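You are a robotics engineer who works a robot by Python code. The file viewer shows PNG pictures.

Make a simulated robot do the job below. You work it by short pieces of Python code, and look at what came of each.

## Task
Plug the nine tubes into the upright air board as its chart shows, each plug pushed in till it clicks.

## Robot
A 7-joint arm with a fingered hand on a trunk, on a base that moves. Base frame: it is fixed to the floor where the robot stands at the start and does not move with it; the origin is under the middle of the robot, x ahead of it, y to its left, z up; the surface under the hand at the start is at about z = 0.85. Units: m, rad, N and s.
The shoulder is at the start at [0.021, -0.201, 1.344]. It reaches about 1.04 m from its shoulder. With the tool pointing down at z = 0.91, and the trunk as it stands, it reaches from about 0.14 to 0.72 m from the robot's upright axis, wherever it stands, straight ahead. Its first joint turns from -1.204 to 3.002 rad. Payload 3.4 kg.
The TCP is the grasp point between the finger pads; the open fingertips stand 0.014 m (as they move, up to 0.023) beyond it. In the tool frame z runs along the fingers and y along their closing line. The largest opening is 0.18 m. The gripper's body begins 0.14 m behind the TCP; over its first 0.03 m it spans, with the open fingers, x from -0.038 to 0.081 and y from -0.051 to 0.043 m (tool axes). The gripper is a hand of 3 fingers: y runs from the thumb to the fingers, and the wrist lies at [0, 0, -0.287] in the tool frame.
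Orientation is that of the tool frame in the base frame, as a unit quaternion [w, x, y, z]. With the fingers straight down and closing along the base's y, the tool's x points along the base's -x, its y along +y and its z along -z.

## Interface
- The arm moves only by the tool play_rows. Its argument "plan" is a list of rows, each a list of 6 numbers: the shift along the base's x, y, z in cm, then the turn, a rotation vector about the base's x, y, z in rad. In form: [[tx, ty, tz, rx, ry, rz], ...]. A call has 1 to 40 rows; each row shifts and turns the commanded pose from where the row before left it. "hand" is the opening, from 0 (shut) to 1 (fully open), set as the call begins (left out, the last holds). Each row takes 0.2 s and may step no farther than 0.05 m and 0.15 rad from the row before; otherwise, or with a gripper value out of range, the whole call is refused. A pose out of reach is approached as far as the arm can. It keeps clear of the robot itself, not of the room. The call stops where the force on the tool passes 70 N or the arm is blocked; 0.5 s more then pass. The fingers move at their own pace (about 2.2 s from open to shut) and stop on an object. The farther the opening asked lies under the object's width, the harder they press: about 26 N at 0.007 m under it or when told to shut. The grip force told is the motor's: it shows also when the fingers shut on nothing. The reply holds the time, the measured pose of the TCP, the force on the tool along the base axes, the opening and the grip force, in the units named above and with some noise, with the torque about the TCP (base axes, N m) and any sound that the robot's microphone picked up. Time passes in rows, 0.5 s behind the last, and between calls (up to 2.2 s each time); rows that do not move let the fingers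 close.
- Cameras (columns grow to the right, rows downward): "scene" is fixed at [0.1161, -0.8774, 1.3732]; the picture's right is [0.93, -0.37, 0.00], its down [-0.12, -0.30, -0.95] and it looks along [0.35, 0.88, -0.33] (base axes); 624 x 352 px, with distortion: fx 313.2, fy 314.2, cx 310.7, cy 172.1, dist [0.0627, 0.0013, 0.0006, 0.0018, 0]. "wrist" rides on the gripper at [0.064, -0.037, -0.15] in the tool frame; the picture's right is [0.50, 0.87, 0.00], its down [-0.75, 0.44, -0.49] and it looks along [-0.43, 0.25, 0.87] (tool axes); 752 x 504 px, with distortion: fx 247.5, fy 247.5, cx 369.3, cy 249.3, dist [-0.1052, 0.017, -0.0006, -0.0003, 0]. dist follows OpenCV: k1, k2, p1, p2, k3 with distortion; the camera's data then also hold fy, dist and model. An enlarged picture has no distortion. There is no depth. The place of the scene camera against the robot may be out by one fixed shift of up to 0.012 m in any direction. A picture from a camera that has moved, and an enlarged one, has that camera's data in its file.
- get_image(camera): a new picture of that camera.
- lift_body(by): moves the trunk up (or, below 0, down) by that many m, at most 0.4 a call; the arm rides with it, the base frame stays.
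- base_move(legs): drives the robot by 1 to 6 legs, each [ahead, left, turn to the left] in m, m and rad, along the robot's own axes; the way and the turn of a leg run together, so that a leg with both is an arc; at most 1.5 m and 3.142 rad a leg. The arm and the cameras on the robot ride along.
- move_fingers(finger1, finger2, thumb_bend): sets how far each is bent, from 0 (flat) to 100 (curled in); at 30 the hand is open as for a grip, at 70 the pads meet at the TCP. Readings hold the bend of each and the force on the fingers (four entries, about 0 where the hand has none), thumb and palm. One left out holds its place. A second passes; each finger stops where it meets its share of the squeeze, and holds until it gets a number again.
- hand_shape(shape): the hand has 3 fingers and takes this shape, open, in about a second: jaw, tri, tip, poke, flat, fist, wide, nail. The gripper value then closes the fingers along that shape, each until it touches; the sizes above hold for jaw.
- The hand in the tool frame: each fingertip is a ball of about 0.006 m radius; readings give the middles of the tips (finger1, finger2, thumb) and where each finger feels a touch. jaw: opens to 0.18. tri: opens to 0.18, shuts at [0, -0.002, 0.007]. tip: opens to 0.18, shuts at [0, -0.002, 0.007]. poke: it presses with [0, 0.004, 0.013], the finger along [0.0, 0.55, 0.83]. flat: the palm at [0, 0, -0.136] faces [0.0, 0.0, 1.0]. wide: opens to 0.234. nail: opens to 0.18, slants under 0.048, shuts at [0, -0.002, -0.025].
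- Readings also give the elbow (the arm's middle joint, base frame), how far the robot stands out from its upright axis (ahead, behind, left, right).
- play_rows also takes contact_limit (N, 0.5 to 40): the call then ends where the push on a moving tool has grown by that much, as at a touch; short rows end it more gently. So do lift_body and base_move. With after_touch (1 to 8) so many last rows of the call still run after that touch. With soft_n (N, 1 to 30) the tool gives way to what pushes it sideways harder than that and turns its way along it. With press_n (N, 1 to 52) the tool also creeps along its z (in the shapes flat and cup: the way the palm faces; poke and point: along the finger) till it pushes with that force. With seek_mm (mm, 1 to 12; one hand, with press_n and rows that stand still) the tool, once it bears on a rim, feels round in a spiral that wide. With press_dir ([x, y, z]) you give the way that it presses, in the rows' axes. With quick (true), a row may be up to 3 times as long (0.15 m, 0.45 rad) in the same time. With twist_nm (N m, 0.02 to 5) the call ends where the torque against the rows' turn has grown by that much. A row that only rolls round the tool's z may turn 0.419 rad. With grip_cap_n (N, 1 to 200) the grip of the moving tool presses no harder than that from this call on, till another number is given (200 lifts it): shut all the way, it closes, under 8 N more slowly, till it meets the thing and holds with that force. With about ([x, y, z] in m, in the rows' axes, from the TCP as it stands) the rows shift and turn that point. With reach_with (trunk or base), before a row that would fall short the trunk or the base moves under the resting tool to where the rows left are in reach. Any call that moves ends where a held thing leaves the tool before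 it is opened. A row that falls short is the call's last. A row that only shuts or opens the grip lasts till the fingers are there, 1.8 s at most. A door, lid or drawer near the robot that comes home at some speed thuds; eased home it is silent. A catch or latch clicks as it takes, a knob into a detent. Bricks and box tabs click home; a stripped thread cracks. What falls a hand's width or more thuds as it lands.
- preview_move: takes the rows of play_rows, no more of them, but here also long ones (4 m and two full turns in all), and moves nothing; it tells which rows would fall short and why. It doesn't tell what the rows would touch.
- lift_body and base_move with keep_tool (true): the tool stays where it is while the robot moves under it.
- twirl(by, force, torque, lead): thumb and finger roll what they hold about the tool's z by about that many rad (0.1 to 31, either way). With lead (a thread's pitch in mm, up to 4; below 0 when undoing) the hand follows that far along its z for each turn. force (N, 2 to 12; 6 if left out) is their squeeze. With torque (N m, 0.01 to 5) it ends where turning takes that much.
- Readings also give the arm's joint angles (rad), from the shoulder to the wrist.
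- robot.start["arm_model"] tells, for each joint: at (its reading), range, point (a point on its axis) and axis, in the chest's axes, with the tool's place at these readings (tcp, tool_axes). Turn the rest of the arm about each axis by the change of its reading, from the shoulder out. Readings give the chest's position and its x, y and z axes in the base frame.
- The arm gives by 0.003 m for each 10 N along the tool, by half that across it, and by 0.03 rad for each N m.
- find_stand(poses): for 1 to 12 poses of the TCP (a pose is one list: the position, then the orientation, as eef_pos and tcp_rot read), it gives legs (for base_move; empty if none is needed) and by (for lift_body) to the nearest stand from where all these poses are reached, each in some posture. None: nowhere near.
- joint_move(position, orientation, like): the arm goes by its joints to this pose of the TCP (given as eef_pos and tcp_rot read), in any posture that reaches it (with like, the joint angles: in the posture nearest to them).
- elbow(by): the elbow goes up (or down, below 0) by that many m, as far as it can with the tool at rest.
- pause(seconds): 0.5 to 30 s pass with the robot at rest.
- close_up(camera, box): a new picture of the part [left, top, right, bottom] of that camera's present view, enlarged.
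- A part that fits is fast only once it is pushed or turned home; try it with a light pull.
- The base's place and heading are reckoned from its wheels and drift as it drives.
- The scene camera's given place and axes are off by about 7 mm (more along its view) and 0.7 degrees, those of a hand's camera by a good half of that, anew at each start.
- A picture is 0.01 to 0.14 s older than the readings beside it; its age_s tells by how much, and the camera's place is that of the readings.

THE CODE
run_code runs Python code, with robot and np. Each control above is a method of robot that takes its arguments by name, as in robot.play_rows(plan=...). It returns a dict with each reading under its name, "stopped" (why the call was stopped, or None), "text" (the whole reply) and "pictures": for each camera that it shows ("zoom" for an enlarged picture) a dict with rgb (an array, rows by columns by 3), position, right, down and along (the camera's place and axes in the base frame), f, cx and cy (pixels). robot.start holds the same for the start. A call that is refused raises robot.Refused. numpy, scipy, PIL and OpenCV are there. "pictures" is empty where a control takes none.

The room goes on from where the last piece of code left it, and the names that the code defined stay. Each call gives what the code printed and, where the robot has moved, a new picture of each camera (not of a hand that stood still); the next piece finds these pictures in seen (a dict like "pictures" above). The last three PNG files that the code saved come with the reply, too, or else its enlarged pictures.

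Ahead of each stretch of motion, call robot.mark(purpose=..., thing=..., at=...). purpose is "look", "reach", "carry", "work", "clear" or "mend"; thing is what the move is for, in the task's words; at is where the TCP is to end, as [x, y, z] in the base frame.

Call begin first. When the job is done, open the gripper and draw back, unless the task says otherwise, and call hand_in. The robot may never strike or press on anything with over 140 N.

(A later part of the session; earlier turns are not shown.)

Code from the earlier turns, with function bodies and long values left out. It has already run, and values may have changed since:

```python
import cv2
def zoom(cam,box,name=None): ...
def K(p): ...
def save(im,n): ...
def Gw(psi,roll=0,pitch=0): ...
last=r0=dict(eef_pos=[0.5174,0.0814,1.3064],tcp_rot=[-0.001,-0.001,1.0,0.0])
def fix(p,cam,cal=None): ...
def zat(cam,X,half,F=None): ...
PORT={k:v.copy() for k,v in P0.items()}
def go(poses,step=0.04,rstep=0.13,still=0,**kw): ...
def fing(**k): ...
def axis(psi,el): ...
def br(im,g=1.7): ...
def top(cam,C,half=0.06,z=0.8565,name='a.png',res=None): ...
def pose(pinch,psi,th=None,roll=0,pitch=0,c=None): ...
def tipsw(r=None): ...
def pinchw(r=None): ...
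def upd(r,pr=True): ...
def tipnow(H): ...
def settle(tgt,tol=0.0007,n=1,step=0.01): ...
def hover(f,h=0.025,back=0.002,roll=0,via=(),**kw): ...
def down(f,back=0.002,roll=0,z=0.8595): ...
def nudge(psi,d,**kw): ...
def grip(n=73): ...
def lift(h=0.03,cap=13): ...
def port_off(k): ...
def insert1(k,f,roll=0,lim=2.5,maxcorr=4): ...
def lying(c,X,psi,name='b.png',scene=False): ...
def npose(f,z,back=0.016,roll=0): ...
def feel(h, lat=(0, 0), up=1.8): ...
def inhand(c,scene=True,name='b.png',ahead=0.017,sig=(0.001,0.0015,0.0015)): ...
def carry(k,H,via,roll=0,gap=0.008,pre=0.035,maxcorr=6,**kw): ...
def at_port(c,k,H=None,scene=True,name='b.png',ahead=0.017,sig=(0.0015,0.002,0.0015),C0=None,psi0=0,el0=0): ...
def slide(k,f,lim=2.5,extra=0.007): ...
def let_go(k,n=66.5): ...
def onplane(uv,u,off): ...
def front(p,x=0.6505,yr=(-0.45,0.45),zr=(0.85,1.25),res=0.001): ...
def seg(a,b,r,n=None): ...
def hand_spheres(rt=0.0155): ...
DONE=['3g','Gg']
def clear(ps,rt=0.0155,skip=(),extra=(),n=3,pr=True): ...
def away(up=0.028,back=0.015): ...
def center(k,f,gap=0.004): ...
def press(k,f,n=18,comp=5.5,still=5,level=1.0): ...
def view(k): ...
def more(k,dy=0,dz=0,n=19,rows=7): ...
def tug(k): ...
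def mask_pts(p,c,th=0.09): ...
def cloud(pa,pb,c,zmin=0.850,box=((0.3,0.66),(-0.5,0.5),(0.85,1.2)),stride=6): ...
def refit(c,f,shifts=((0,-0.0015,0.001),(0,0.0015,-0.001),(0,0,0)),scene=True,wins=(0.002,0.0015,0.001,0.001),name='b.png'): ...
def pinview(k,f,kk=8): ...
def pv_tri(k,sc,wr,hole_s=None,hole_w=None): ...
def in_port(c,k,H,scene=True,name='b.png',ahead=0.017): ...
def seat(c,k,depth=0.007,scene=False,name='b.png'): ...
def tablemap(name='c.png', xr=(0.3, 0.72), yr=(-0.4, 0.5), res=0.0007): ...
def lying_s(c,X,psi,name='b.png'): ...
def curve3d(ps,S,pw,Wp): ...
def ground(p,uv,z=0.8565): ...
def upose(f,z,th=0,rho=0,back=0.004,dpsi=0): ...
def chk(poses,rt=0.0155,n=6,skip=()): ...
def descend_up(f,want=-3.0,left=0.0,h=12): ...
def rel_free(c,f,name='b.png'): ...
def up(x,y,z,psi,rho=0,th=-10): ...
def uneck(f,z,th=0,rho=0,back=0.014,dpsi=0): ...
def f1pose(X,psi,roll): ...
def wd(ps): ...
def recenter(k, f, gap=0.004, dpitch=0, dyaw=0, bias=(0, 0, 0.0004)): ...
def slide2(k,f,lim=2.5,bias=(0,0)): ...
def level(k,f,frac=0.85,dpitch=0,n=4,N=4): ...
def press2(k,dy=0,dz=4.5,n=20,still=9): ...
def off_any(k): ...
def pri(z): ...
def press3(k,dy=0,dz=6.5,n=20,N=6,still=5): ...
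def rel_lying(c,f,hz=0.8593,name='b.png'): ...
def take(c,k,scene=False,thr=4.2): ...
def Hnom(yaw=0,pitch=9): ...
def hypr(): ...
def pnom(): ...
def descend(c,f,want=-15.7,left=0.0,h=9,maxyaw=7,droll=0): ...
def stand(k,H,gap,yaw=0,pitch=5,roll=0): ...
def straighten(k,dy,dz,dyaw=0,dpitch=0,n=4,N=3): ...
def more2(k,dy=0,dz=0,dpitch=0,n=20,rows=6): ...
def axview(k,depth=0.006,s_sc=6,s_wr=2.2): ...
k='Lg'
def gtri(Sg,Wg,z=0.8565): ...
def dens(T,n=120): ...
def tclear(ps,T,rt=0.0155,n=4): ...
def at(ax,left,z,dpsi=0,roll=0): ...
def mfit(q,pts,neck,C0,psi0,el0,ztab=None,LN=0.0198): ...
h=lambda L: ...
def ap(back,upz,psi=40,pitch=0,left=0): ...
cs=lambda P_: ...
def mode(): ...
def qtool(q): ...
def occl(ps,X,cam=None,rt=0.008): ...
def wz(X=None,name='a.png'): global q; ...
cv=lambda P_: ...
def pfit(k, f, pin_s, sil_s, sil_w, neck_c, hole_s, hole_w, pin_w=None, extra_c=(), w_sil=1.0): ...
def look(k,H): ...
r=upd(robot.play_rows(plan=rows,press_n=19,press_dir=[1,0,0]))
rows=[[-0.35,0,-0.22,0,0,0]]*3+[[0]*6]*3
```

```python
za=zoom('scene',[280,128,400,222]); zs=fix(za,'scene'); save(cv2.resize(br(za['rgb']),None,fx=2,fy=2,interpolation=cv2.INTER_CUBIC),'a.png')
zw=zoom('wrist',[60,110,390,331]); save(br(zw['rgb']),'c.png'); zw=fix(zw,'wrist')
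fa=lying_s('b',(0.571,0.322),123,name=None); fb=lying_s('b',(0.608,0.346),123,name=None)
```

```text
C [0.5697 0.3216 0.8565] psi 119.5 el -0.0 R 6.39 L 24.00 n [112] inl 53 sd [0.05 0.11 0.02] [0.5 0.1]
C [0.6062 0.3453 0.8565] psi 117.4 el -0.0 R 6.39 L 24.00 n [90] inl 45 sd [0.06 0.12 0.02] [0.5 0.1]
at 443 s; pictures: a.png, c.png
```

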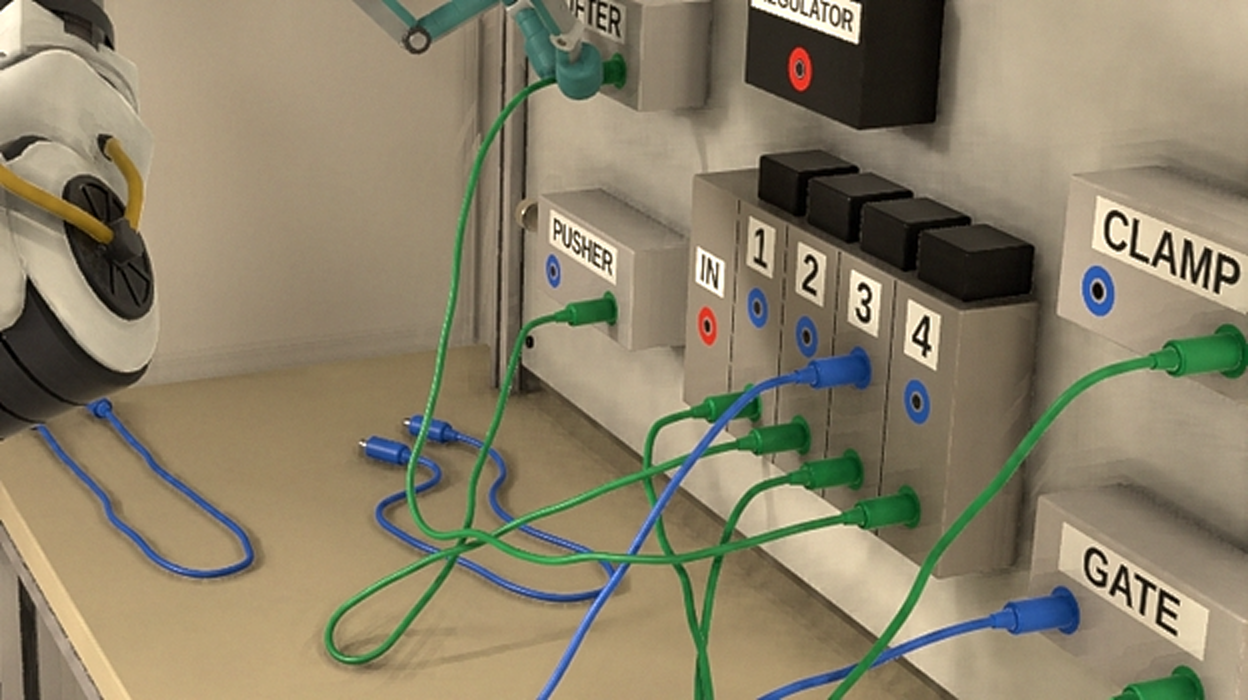

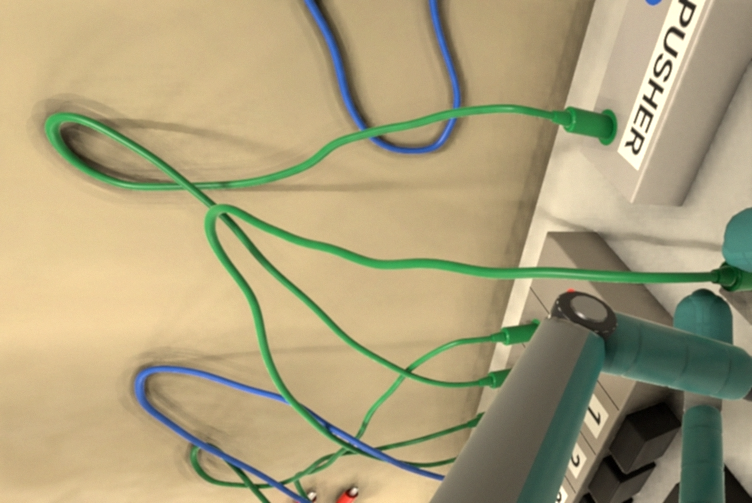

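```python
o=curve3d(zs,h([(550,81),(520,97),(490,135),(470,190),(457,260),(447,330),(432,400),(413,470),(413,505),(432,532),(470,533),(520,552),(580,560),(660,558),(740,545),(810,525),(842,517)]),zw,[(715,277),(650,277),(570,272),(500,273),(430,263),(380,264),(330,248),(280,233),(240,214),(220,209),(210,218),(213,245),(235,275),(255,305),(265,350),(285,395),(320,425),(360,450),(410,465),(455,461)])
TG4=np.array([x[0] for x in o if x])
o4=curve3d(zs,h([(555,317),(530,328),(515,360),(500,410),(480,465),(470,510),(455,555),(420,605),(385,645)]),zw,[(555,116),(520,110),(480,109),(440,116),(400,128),(360,136),(335,145),(310,165),(270,179),(210,186),(150,187),(100,175),(65,150)])
TPg=np.array([x[0] for x in o4 if x])
for psi in (60,70,80,90):
    ps_=pose((0.571,0.322,0.858),psi); print(psi,tclear(ps_,TG4,rt=0.022,n=2),tclear(ps_,TPg,rt=0.022,n=2)); clear(ps_,rt=0.022)
```

```text
[275.  40.] [[0.611, 0.198, 1.101]]
[260.  48.] [[0.593, 0.195, 1.095]]
[245.  67.] [[0.573, 0.186, 1.079]]
[235.  95.] [[0.556, 0.17, 1.056], [0.526, 0.101, 1.076]]
[228. 130.] [[0.541, 0.151, 1.026], [0.515, 0.089, 1.047]]
[223. 165.] [[0.53, 0.135, 0.996], [0.507, 0.082, 1.015]]
[216. 200.] [[0.517, 0.122, 0.965], [0.505, 0.094, 0.977]]
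[206. 235.] [[0.503, 0.112, 0.934], [0.497, 0.099, 0.94]]
[206. 252.] []
[216. 266.] [[0.507, 0.095, 0.908], [0.5, 0.079, 0.915]]
[235. 266.] [[0.522, 0.085, 0.909], [0.509, 0.056, 0.923]]
[260. 276.] [[0.542, 0.071, 0.902], [0.515, 0.011, 0.931]]
[290. 280.] [[0.568, 0.057, 0.9], [0.527, -0.025, 0.941]]
[330. 279.] [[0.609, 0.05, 0.897], [0.55, -0.058, 0.952]]
[370. 272.] [[0.648, 0.043, 0.901], [0.575, -0.079, 0.962]]
[405. 262.] [[0.687, 0.044, 0.906], [0.604, -0.088, 0.971]]
[421. 258.] [[0.705, 0.043, 0.907]]
[277. 158.] [[0.618, 0.198, 0.973]]
[265. 164.] [[0.602, 0.196, 0.969]]
[257. 180.] [[0.59, 0.187, 0.955]]
[250. 205.] [[0.574, 0.168, 0.936]]
[240. 232.] [[0.553, 0.147, 0.917]]
[235. 255.] [[0.538, 0.122, 0.904]]
[227. 277.] [[0.522, 0.104, 0.889]]
[210. 302.] [[0.498, 0.088, 0.874]]
[192. 322.] [[0.476, 0.079, 0.86]]
60 [('flange', 18, [0.527, 0.132, 0.989]), ('wrist', 27, [0.534, 0.14, 1.006])] [('palm', 35, [0.57, 0.164, 0.932]), ('f2prox', 39, [0.59, 0.187, 0.955])]
   clear [(40, 'Pgtube', 'f2prox'), (53, 'P', 'f2prox'), (58, 'Pgplug', 'f2prox')]
70 [('flange', -10, [0.532, 0.139, 1.003]), ('wrist', 4, [0.534, 0.14, 1.006])] [('palm', 13, [0.577, 0.172, 0.94]), ('f2prox', 26, [0.59, 0.187, 0.955])]
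   clear [(21, 'Pgtube', 'palm'), (44, 'P', 'f2prox'), (47, 'Pgplug', 'f2prox')]
80 [('flange', -24, [0.535, 0.142, 1.009]), ('wrist', -4, [0.536, 0.144, 1.012])] [('palm', -9, [0.581, 0.176, 0.944]), ('flange', 14, [0.579, 0.174, 0.942])]
   clear [(-1, 'Pgtube', 'palm'), (26, 'Pgplug', 'palm'), (36, 'P', 'f2prox')]
90 [('flange', -2, [0.537, 0.146, 1.016]), ('wrist', 8, [0.54, 0.149, 1.022])] [('palm', -29, [0.587, 0.183, 0.951]), ('flange', 1, [0.586, 0.182, 0.95])]
   clear [(-22, 'Pgtube', 'palm'), (3, 'Pgplug', 'palm'), (21, 'valve', 'wrist')]
at 443 s; pictures: none, as the robot has not moved
```

```python
k='2b'; c='b'
robot.mark(purpose='reach',thing='blue tube plug for VALVE 2',at=[0.568,0.315,0.86])
PN=np.array([0,0.0078,0.0072])
P=away(0.025,0.02)+[pose((0.56,0.27,1.10),12),pose((0.55,0.325,1.0),48),pose((0.563,0.322,0.92),67),pose((0.565,0.318,0.895),70,c=PN)]
for ps_ in P: print(wd(ps_),tclear(ps_,TG4,n=1),tclear(ps_,TPg,n=1))
if chk(P,skip=('Lg',)):
    go(P,still=1,grip_cap_n=6); f=lying('b',fa['C'][:2],fa['psi']); top('wrist',(0.57,0.30),half=0.07,name='a.png')
```

```text
0.571 [('f2dist', 13, [0.611, 0.198, 1.101])] [('f1dist', 138, [0.618, 0.198, 0.973])]
0.559 [('f1dist', 24, [0.611, 0.198, 1.101])] [('f1dist', 149, [0.618, 0.198, 0.973])]
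0.533 [('f2thim', 49, [0.593, 0.195, 1.095])] [('f2thim', 139, [0.603, 0.196, 0.969])]
0.543 [('f2prox', 58, [0.573, 0.186, 1.078])] [('f2mid', 107, [0.603, 0.196, 0.969])]
0.602 [('palm', 3, [0.545, 0.157, 1.035])] [('f2prox', 49, [0.602, 0.196, 0.969])]
0.617 [('flange', -10, [0.538, 0.147, 1.019])] [('f2prox', 33, [0.602, 0.196, 0.969])]
   min clearance per leg [21, 26, 47, 74, 41, 25]
   every row is in reach
t 446.3 stop None pos [0.5614, 0.3066, 0.8956] F [-0.4, -0.9, 1.1] M [0.01, 0.0, -0.01] bend [66.0, 66.0, 100.0] ff [0.0, 0.0, 0.0, 0.0, 0.0, 0.1] grip 0.1
   err mm [ 0.6 -2.2  1.9] deg [ 0.29 -0.38 -0.02] q [0.74, 0.101, -1.267, 1.532, 0.689, -0.794, 0.04]
C [0.5702 0.3214 0.8565] psi 123.5 el 0.0 R 6.38 L 24.00 n [108] inl 106 sd [0.04 0.05 0.02] [0.4 0.1]
pinch rel to plug [-2.6  7.1 40.5]
at 446 s; pictures: scene, wrist, b.png, a.png
```

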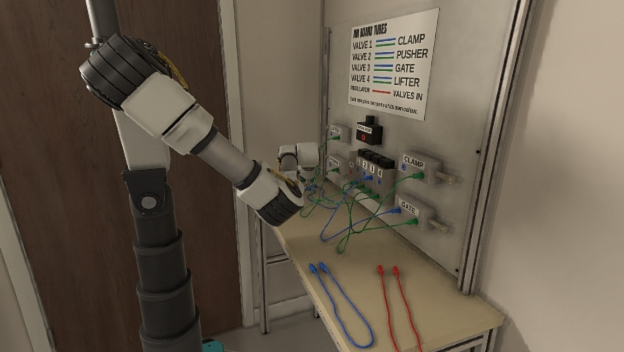

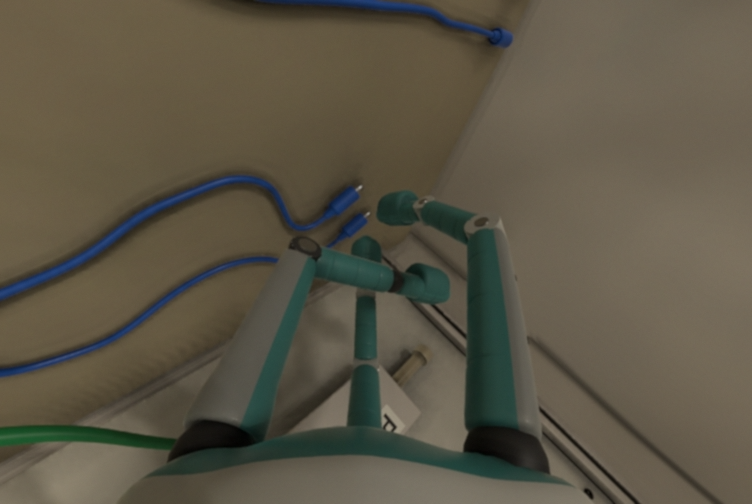

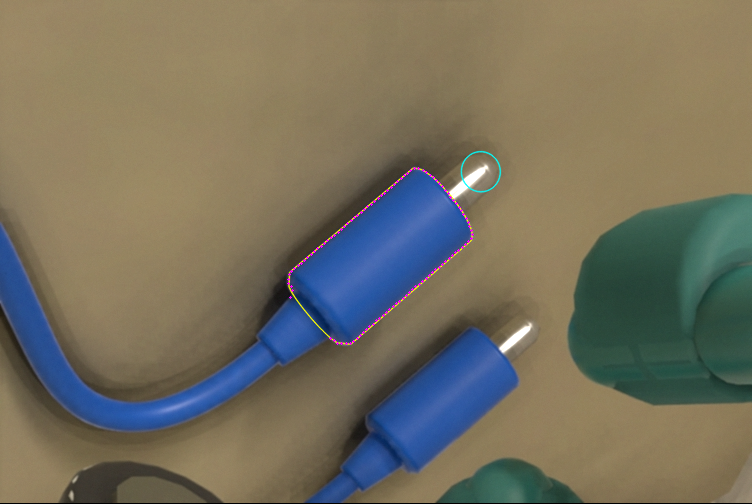

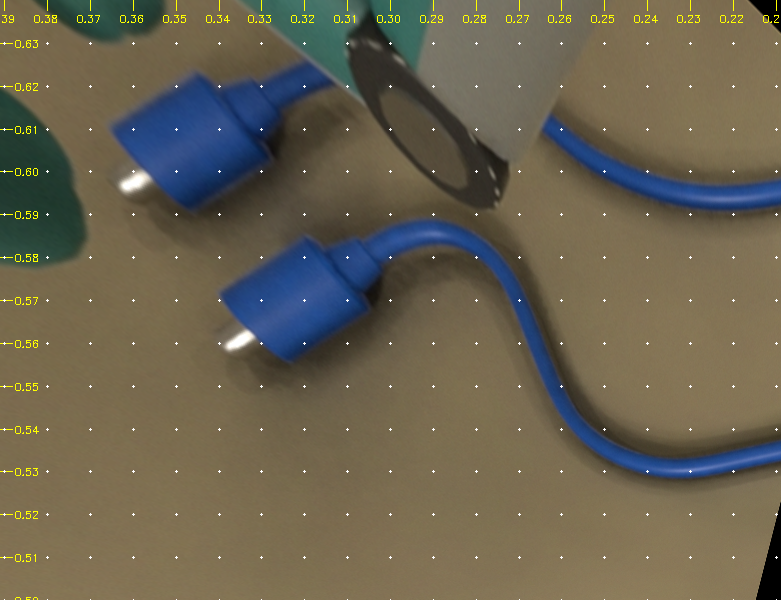

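```python
fing(finger1=61,finger2=61); print(last['fingertips'][:2])
G=Gw(76); X=f['C']+G@np.array([-0.003,0.002,0]); X[2]=0.8592
go([pose(X+[0,0,0.014],76,c=PN),pose(X,76,c=PN)],step=0.015)
print(tipsw()[:2]); wz(); save(br(zat('wrist',f['C'],0.035)['rgb']),'b.png')
```

```text
t 447.3 stop None pos [0.5614, 0.3066, 0.8956] F [0.09, -0.07, -0.14] M [0.05, -0.03, 0.0] bend [61.0, 61.0, 100.0] ff [0.0, 0.0, 0.0, 0.0, 0.1, 0.1] grip 0.1
[[0.023, 0.0126, 0.0068], [-0.0233, 0.013, 0.0075]]
t 448.6 stop None pos [0.5643, 0.3102, 0.8582] F [0.1, 0.4, -1.3] M [0.01, -0.01, -0.02] bend [61.0, 61.0, 100.0] ff [0.0, 0.0, 0.0, 0.1, 0.0, 0.0] grip 0.0
   err mm [ 0.4  0.3 -1.2] deg [0.1  0.13 0.08] q [0.787, 0.084, -1.312, 1.393, 0.918, -0.702, -0.194]
[[0.5463 0.3276 0.862 ]
 [0.5914 0.3172 0.8617]]
at 449 s; pictures: scene, wrist, a.png, b.png
```

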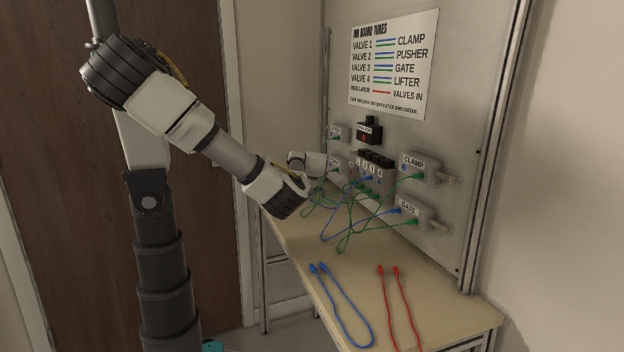

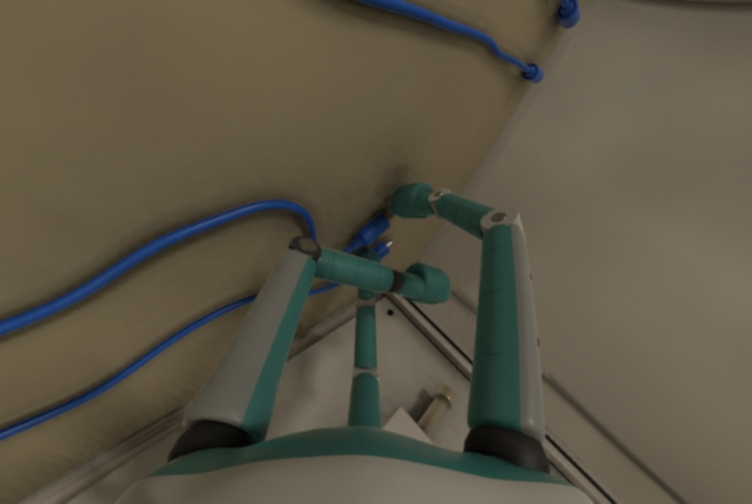

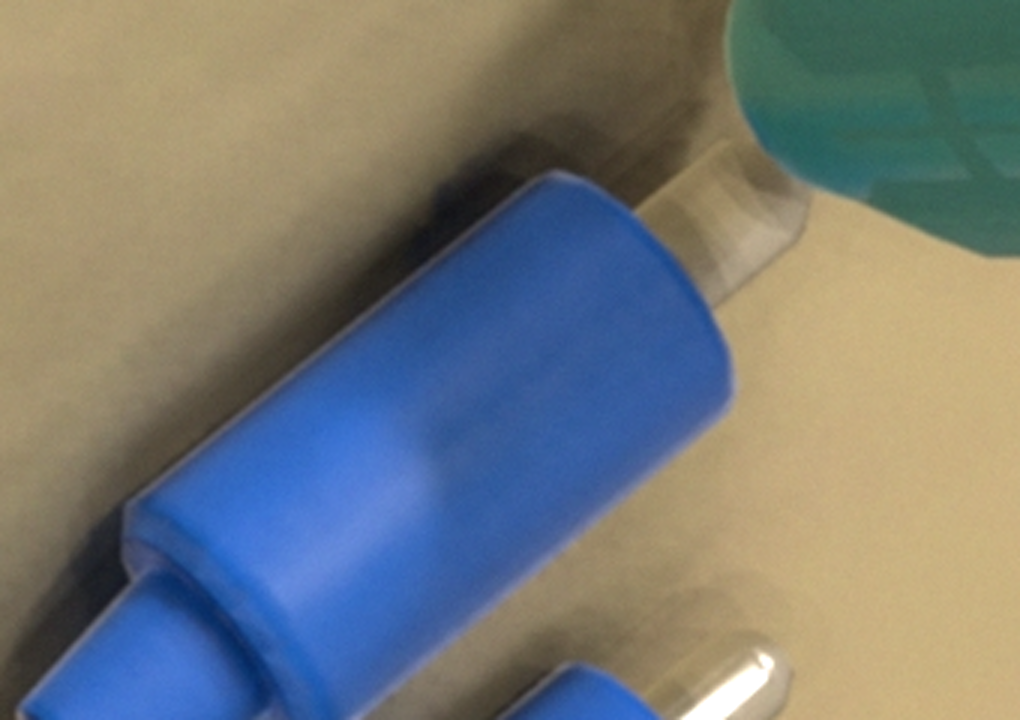

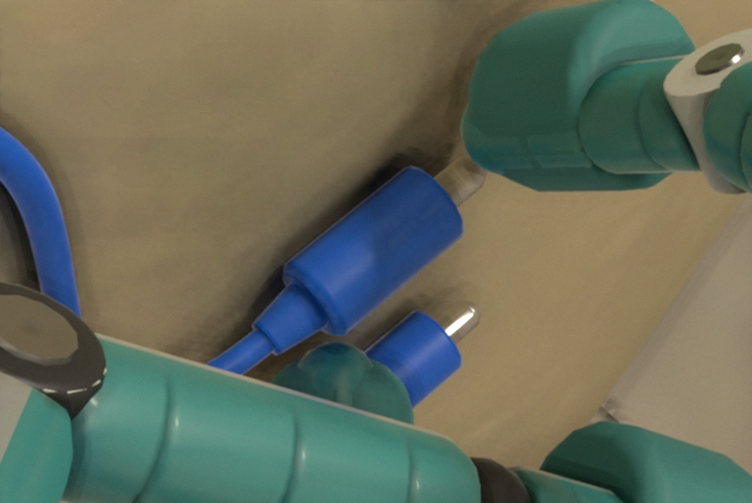

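```python
fing(finger1=68,finger2=68); mode(); print(last['fingertips'][:2])
save(br(zat('wrist',f['C'],0.035)['rgb']),'a.png'); g=lying('b',f['C'][:2],100)
```

```text
t 449.9 stop None pos [0.5643, 0.3102, 0.8586] F [0.08, -0.04, 0.38] M [0.01, 0.0, 0.01] bend [66.0, 66.0, 100.0] ff [1.1, 1.3, 0.0, 0.0, 0.0, 0.0] grip 0.9
   extra {'touch': [[0.0087, 0.0082, 0.0109], [-0.0089, 0.005, 0.0069], None]}
   MODE ff [1.1, 1.3] sep 26.1 y 6.4 7.3 fw 0.3 up -0.6 lat 8.8
[[0.013, 0.0064, 0.0087], [-0.0131, 0.0073, 0.0078]]
C [0.5674 0.32   0.8565] psi 108.7 el -0.0 R 6.39 L 24.00 n [62] inl 55 sd [0.07 0.1  0.02] [0.6 0.1]
pinch rel to plug [-0.7 -0.4  0.5]
at 450 s; pictures: scene, wrist, a.png, b.png
```

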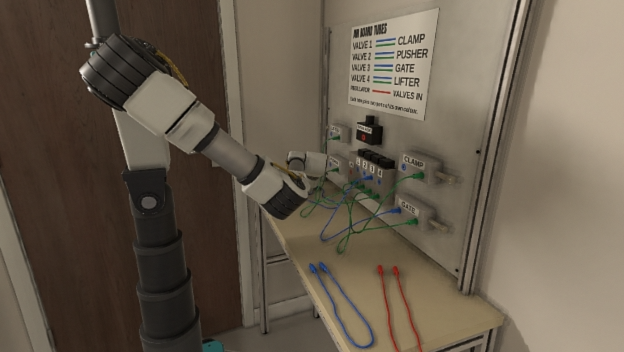

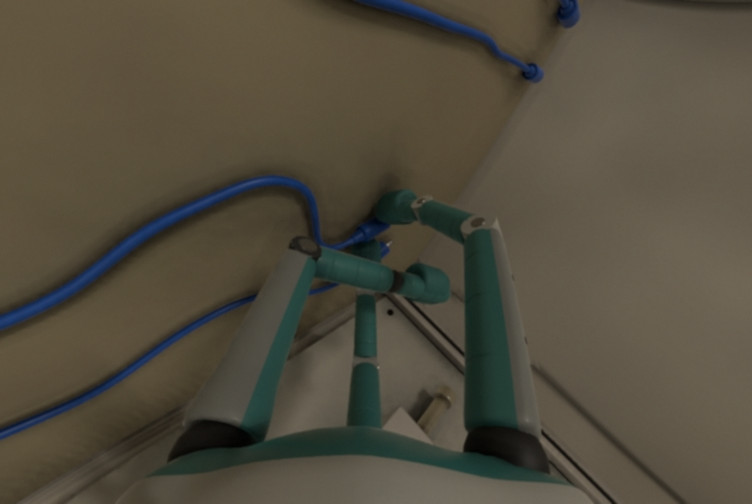

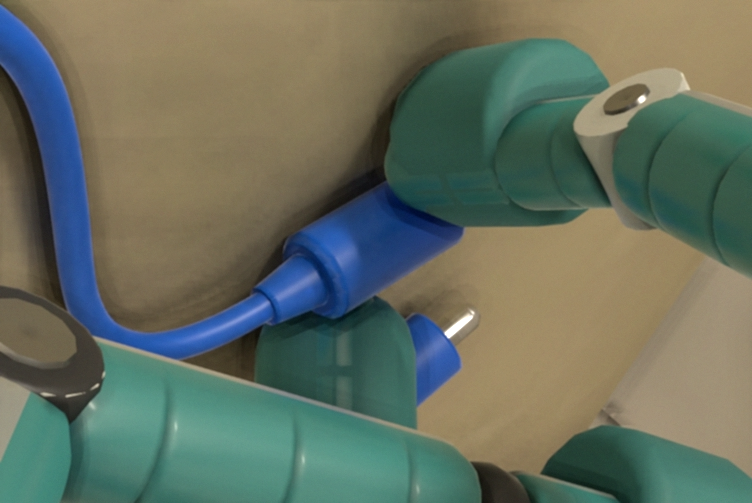

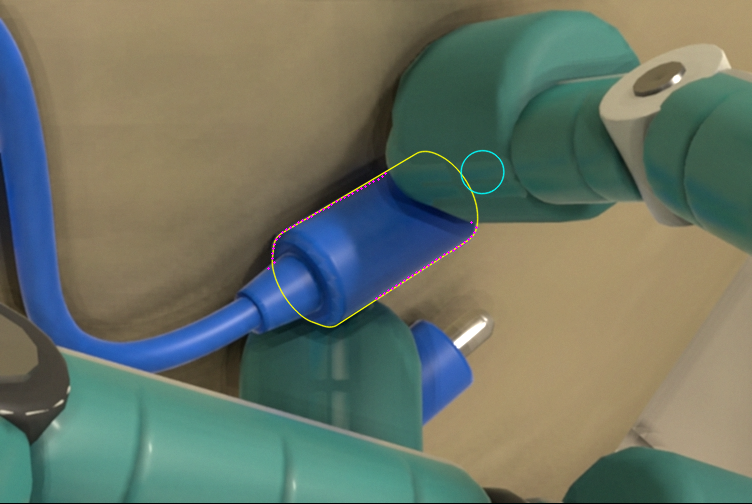

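```python
robot.mark(purpose='carry',thing='blue tube plug: out from the board, to turn it for the grasp',at=[0.50,0.36,0.86])
P=[pose((0.560,0.327,0.862),68,c=PN),pose((0.53,0.35,0.863),50,c=PN),pose((0.505,0.368,0.860),32,c=PN)]
print([wd(x) for x in P])
if chk(P):
    go(P,step=0.02); mode(); save(br(zat('wrist',pnom(),0.05)['rgb']),'a.png'); tablemap()
```

```text
[0.629, 0.602, 0.614]
   min clearance per leg [15, 47, 102]
   every row is in reach
t 451.9 stop None pos [0.4944, 0.3639, 0.8588] F [0.6, -0.2, 0.0] M [0.02, 0.0, -0.01] bend [67.0, 67.0, 100.0] ff [2.3, 2.6, 0.0, 0.1, 0.0, 0.1] grip 2.1
   extra {'touch': [[0.0072, 0.0067, 0.0105], [-0.0066, 0.0052, 0.0079], None]}
   err mm [-0.8  2.1  0.6] deg [-0.25  0.4   0.11] q [0.298, -0.279, -1.211, 1.318, -0.412, -1.025, 0.819]
   MODE ff [2.3, 2.6] sep 22.1 y 7.5 7.5 fw 0.1 up -2.1 lat 6.9
at 452 s; pictures: scene, wrist, a.png, c.png
```

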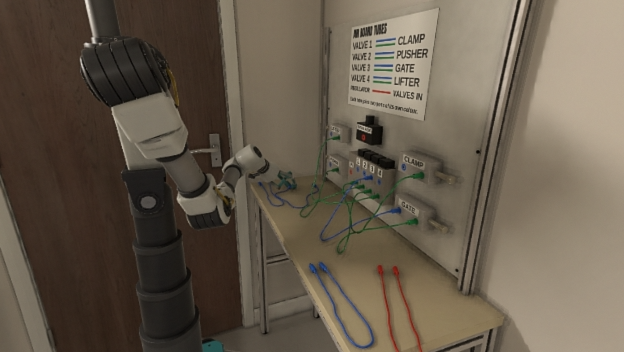

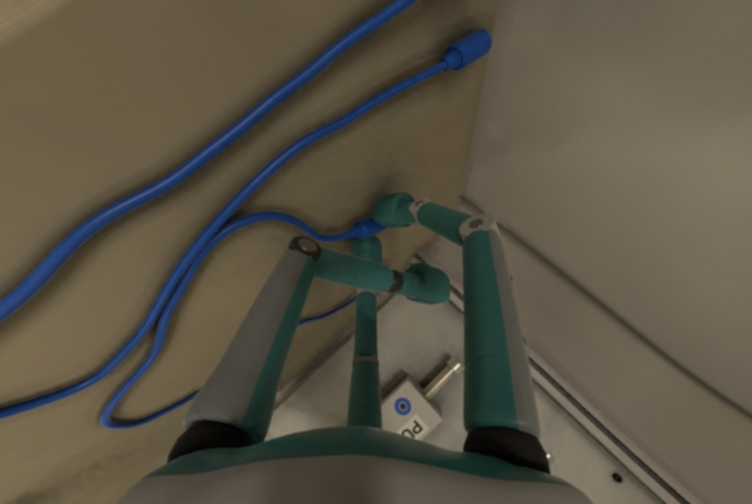

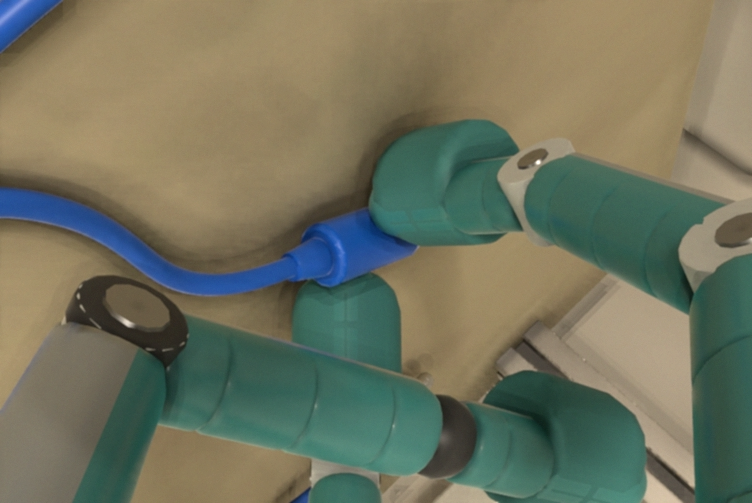

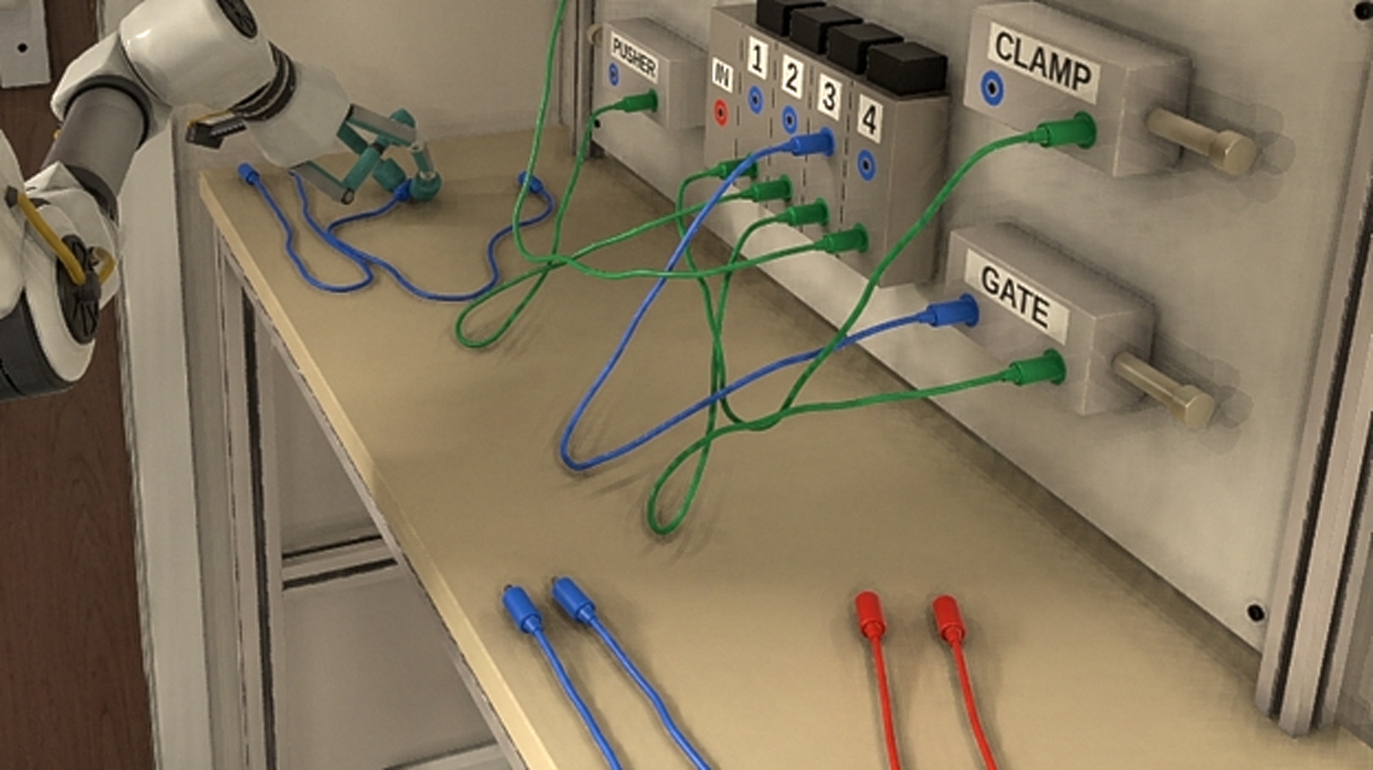

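```python
upd(robot.play_rows(plan=[[0,0,-0.12,0,0,0]],grip_cap_n=12)); fing(finger1=65,finger2=65)
f=lying('b',pnom()[:2],58); print(pnom()); tablemap(); top('scene',(0.50,0.30),half=0.16,name='a.png');
```

```text
t 452.8 stop None pos [0.494, 0.3641, 0.859] F [1.6, 1.0, 3.7] M [0.01, -0.06, 0.02] bend [67.0, 67.0, 100.0] ff [4.1, 4.3, 0.0, 0.0, 0.0, 0.0] grip 4.4
   extra {'touch': [[0.0073, 0.005, 0.01], [-0.0068, 0.0046, 0.0074], None]}
t 454.2 stop None pos [0.4943, 0.3644, 0.8573] F [0.33, 0.32, 0.62] M [0.01, 0.01, 0.0] bend [66.0, 65.0, 100.0] ff [1.2, 1.2, 0.0, 0.0, 0.0, 0.0] grip 1.0
   extra {'touch': [[0.0096, 0.0072, 0.0099], [-0.0097, 0.0047, 0.0056], None]}
C [0.5033 0.3651 0.8565] psi 70.0 el 0.0 R 6.39 L 24.00 n [70] inl 69 sd [0.07 0.07 0.02] [0.5 0.1]
pinch rel to plug [5.  0.7 1.8]
[0.5035 0.3697 0.8592]
at 454 s; pictures: scene, wrist, b.png, c.png, a.png
```

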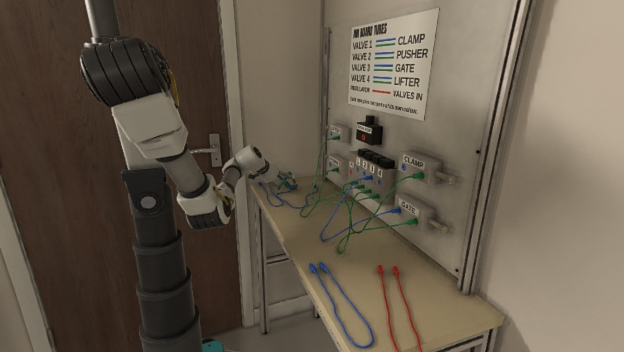

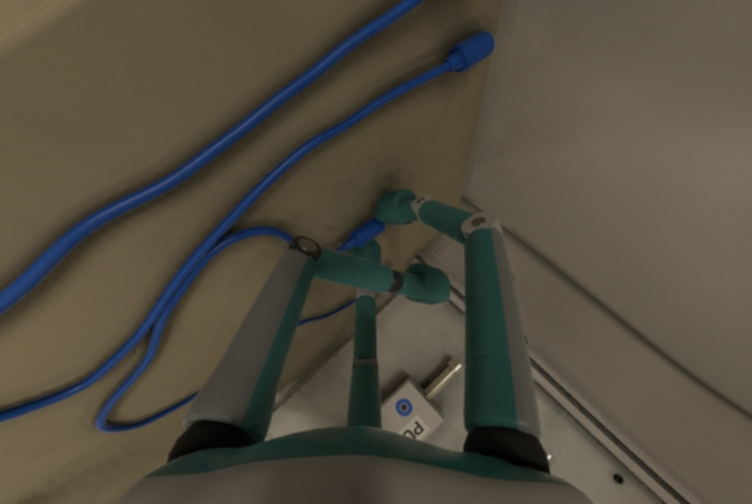

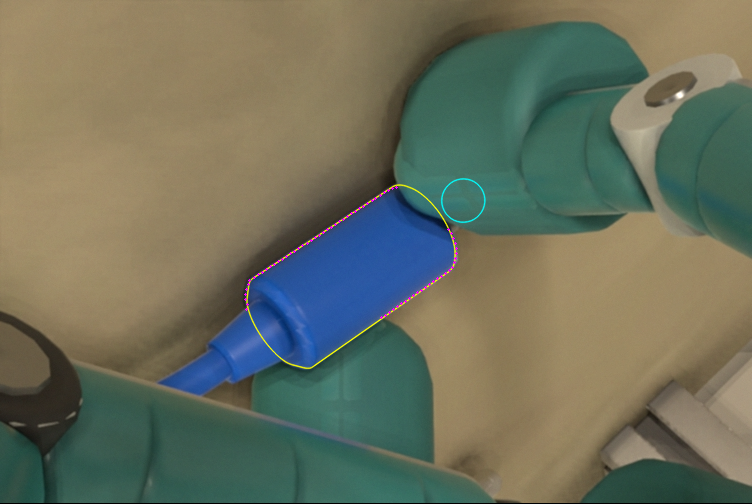

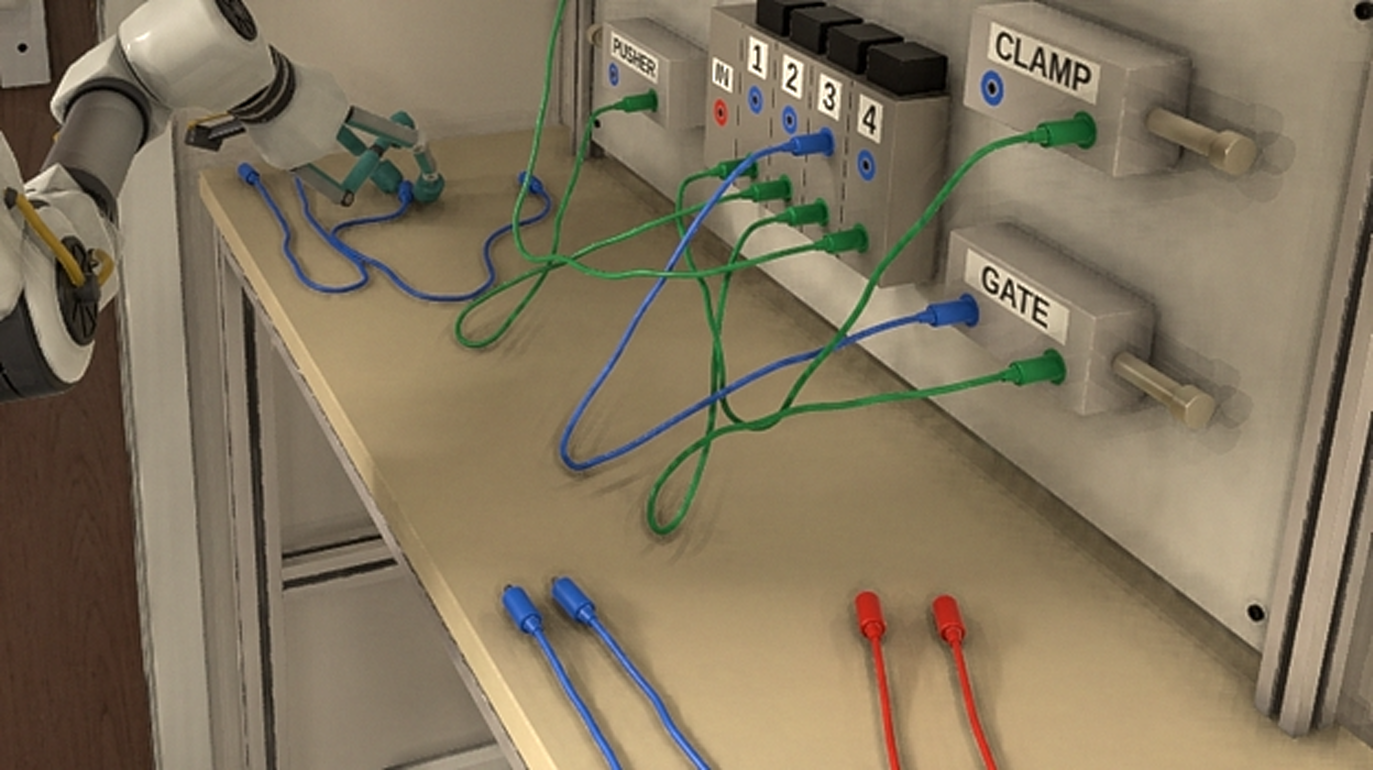

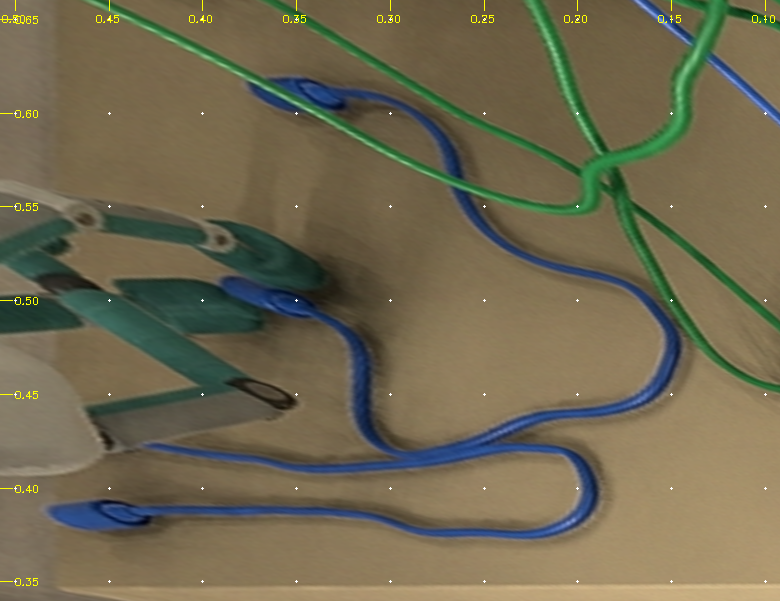

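```python
robot.mark(purpose='reach',thing='blue tube plug for VALVE 2',at=[0.497,0.345,0.857])
a=axis(np.radians(74),0); C=f['C'].copy(); C[2]=0.863
go([pose(C-a*0.002,55,c=PN),pose(C-a*0.008,72,c=PN),pose(C-a*0.017,75,c=PN)],step=0.015)
f=lying('b',f['C'][:2],76); print(last['fingertips'][:2],pnom()); wz()
```

```text
t 455.3 stop stopped in row 4: the held thing left the tool; the commanded pose is now the measured one pos [0.4941, 0.3601, 0.8614] F [-0.2, 0.2, 0.5] M [-0.04, 0.0, -0.05] bend [65.0, 65.0, 100.0] ff [0.0, 0.1, 0.1, 0.1, 0.0, 0.1] grip 0.1
   extra {'stopped in row 4': 'the held thing left the tool; the commanded pose is now the measured one'}
   err mm [-1.7 21.4 -2.1] deg [ -0.03   0.3  -34.47] q [0.325, -0.202, -1.204, 1.408, -0.251, -0.965, 0.646]
C [0.5037 0.3629 0.8565] psi 86.0 el 0.0 R 6.40 L 24.00 n [78] inl 73 sd [0.06 0.06 0.02] [0.5 0.1]
pinch rel to plug [5.  0.6 5. ]
[[0.015, 0.007, 0.007], [-0.0149, 0.0089, 0.0077]] [0.5033 0.3677 0.8615]
at 456 s; pictures: scene, wrist, b.png, a.png
```

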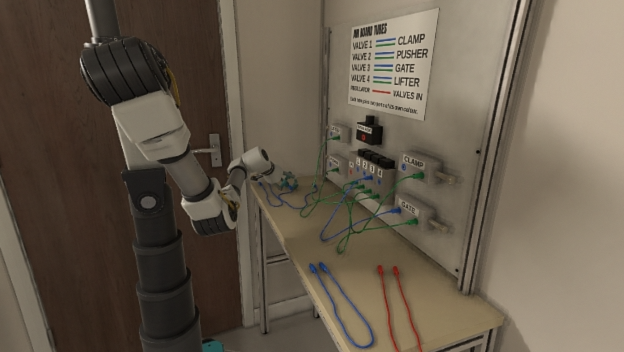

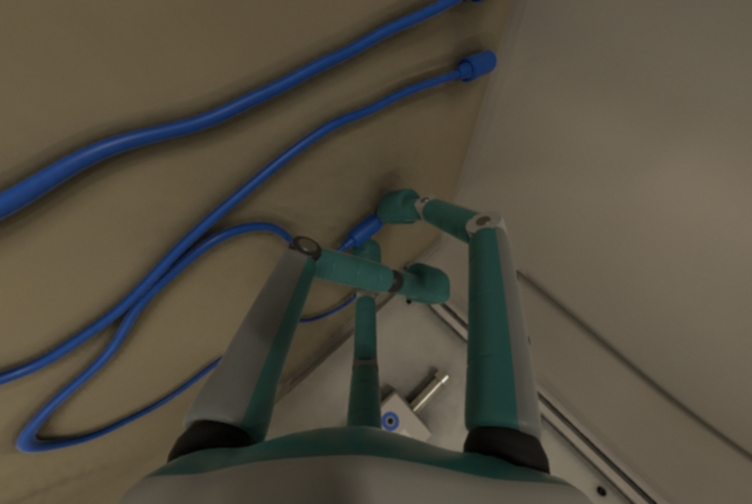

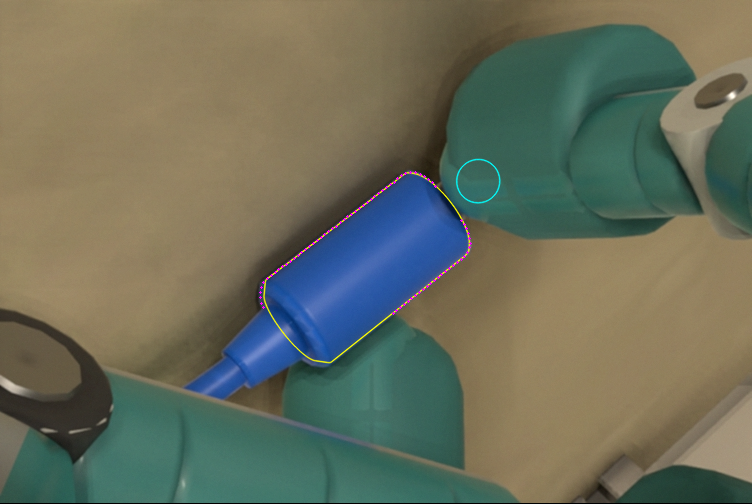

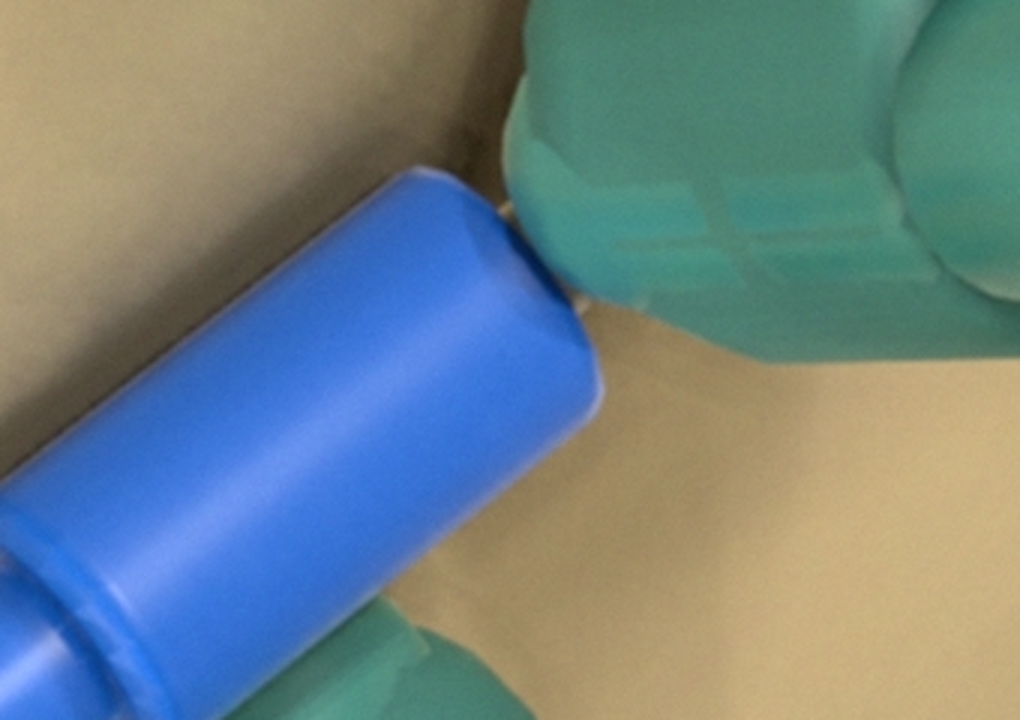

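```python
a=axis(np.radians(89),0); C=f['C'].copy(); C[2]=0.864
go([pose(C+a*0.0,65,c=PN),pose(C-a*0.006,85,c=PN),pose(C-a*0.017,89,c=PN)],step=0.015)
f=lying('b',f['C'][:2],90); print(last['fingertips'][:2],pnom()); wz()
```

```text
t 458.4 stop None pos [0.5016, 0.3342, 0.8608] F [0.5, 0.3, -0.1] M [0.02, 0.0, 0.01] bend [65.0, 65.0, 100.0] ff [0.1, 0.0, 0.1, 0.1, 0.1, 0.1] grip 0.0
   err mm [-1.5 -1.5 -1.5] deg [ 0.15 -0.23 -0.23] q [0.843, 0.084, -1.395, 1.44, 1.129, -0.723, -0.394]
C [0.5001 0.3585 0.8565] psi 89.5 el 0.0 R 6.39 L 24.00 n [72] inl 56 sd [0.05 0.1  0.02] [0.3 0.1]
pinch rel to plug [-13.2  -2.3   6.8]
[[0.0152, 0.0085, 0.007], [-0.0159, 0.0093, 0.0077]] [0.5019 0.3444 0.8625]
at 458 s; pictures: scene, wrist, b.png, a.png
```

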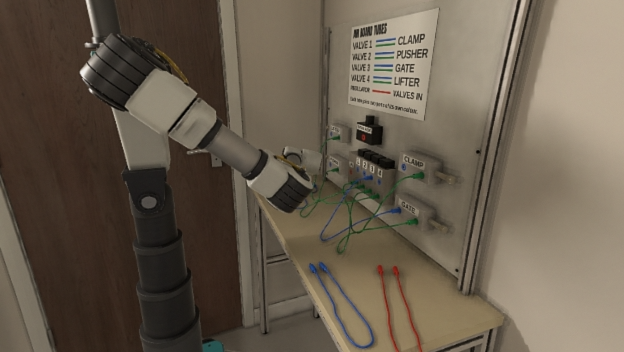

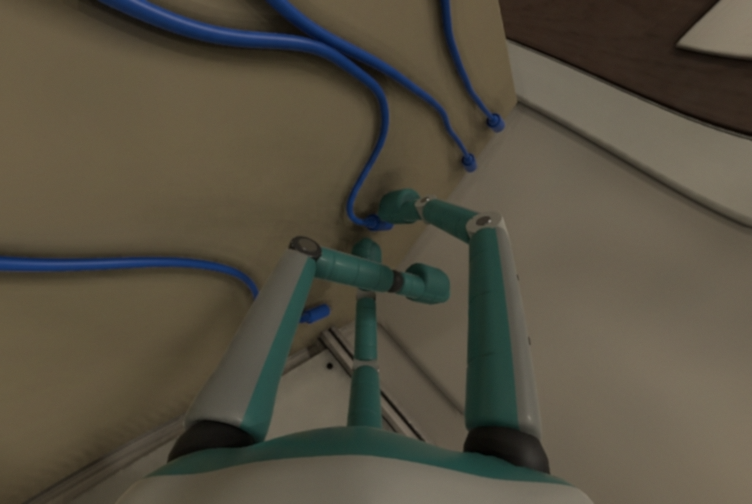

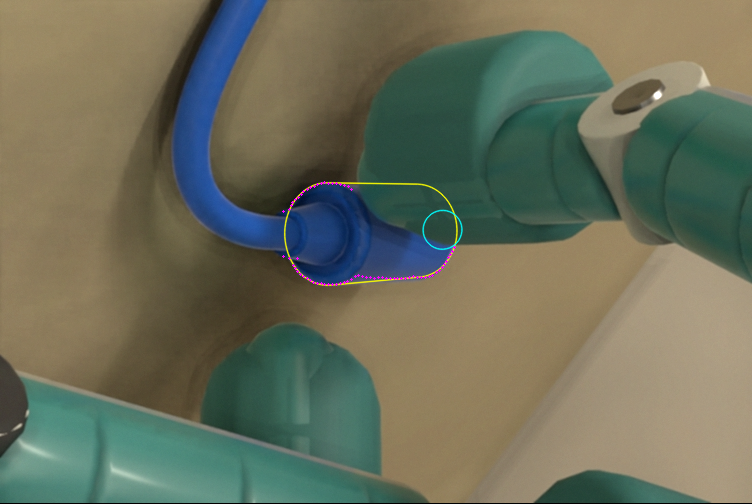

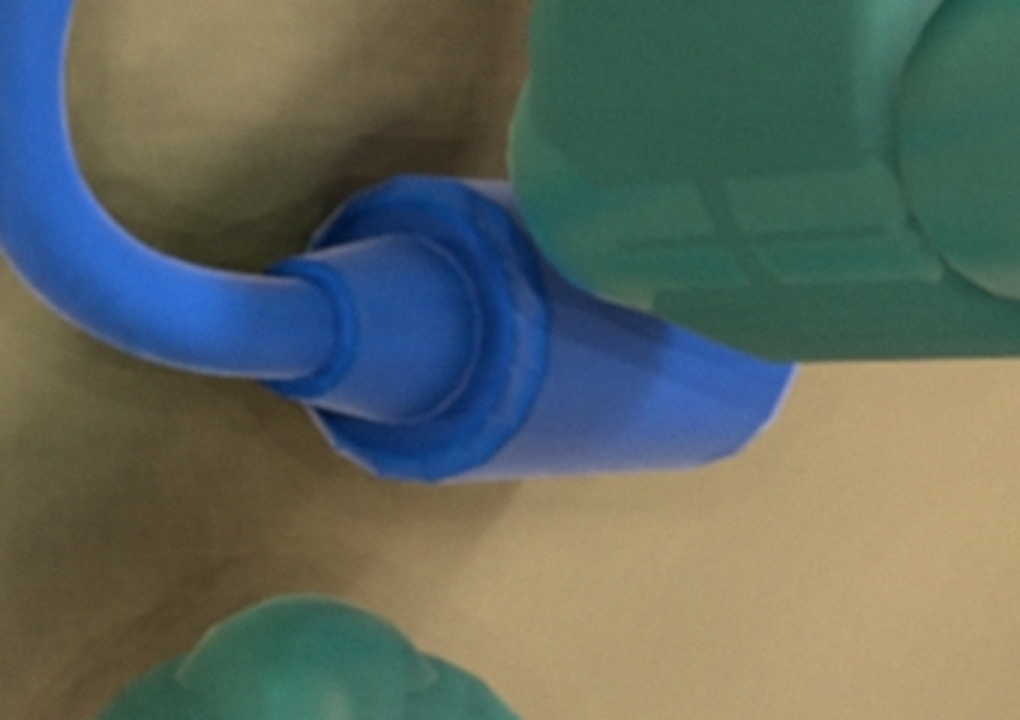

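```python
G=Gw(f['psi']); e=G.T@(pnom()-f['C'])*1000; l=G@np.array([-17.5-e[0],-e[1],0])
feel(e[2]+0.5,lat=(l[0],l[1]),up=2.6); print(pnom()); f=lying('b',f['C'][:2],f['psi']); print(G.T@(pnom()-f['C'])*1000); wz()
```

```text
t 461.2 stop stopped in row 12: the held thing left the tool; the commanded pose is now the measured one pos [0.501, 0.3308, 0.8562] F [-0.6, 0.1, 1.1] M [0.02, 0.03, 0.0] bend [66.0, 65.0, 100.0] ff [0.3, 0.7, 0.0, 0.1, 0.0, 0.0] grip 0.4
   extra {'touch': [None, [-0.018, 0.0047, 0.0141], None], 'a touch in row 8; it went on from row 12': '', 'stopped in row 12': 'the held thing left the tool; the commanded pose is now the measured one'}
   tips [[0.0127, 0.0091, 0.008], [-0.0159, 0.0093, 0.0077]] [0.8587 0.8591]
[0.5019 0.3406 0.8582]
C [0.5021 0.3611 0.8565] psi 90.2 el 0.1 R 6.40 L 24.00 n [71] inl 55 sd [0.05 0.1  0.02] [0.3 0.1]
pinch rel to plug [-19.2  -1.4   2.4]
[-20.595   -0.0081   1.7316]
at 461 s; pictures: scene, wrist, b.png, a.png
```

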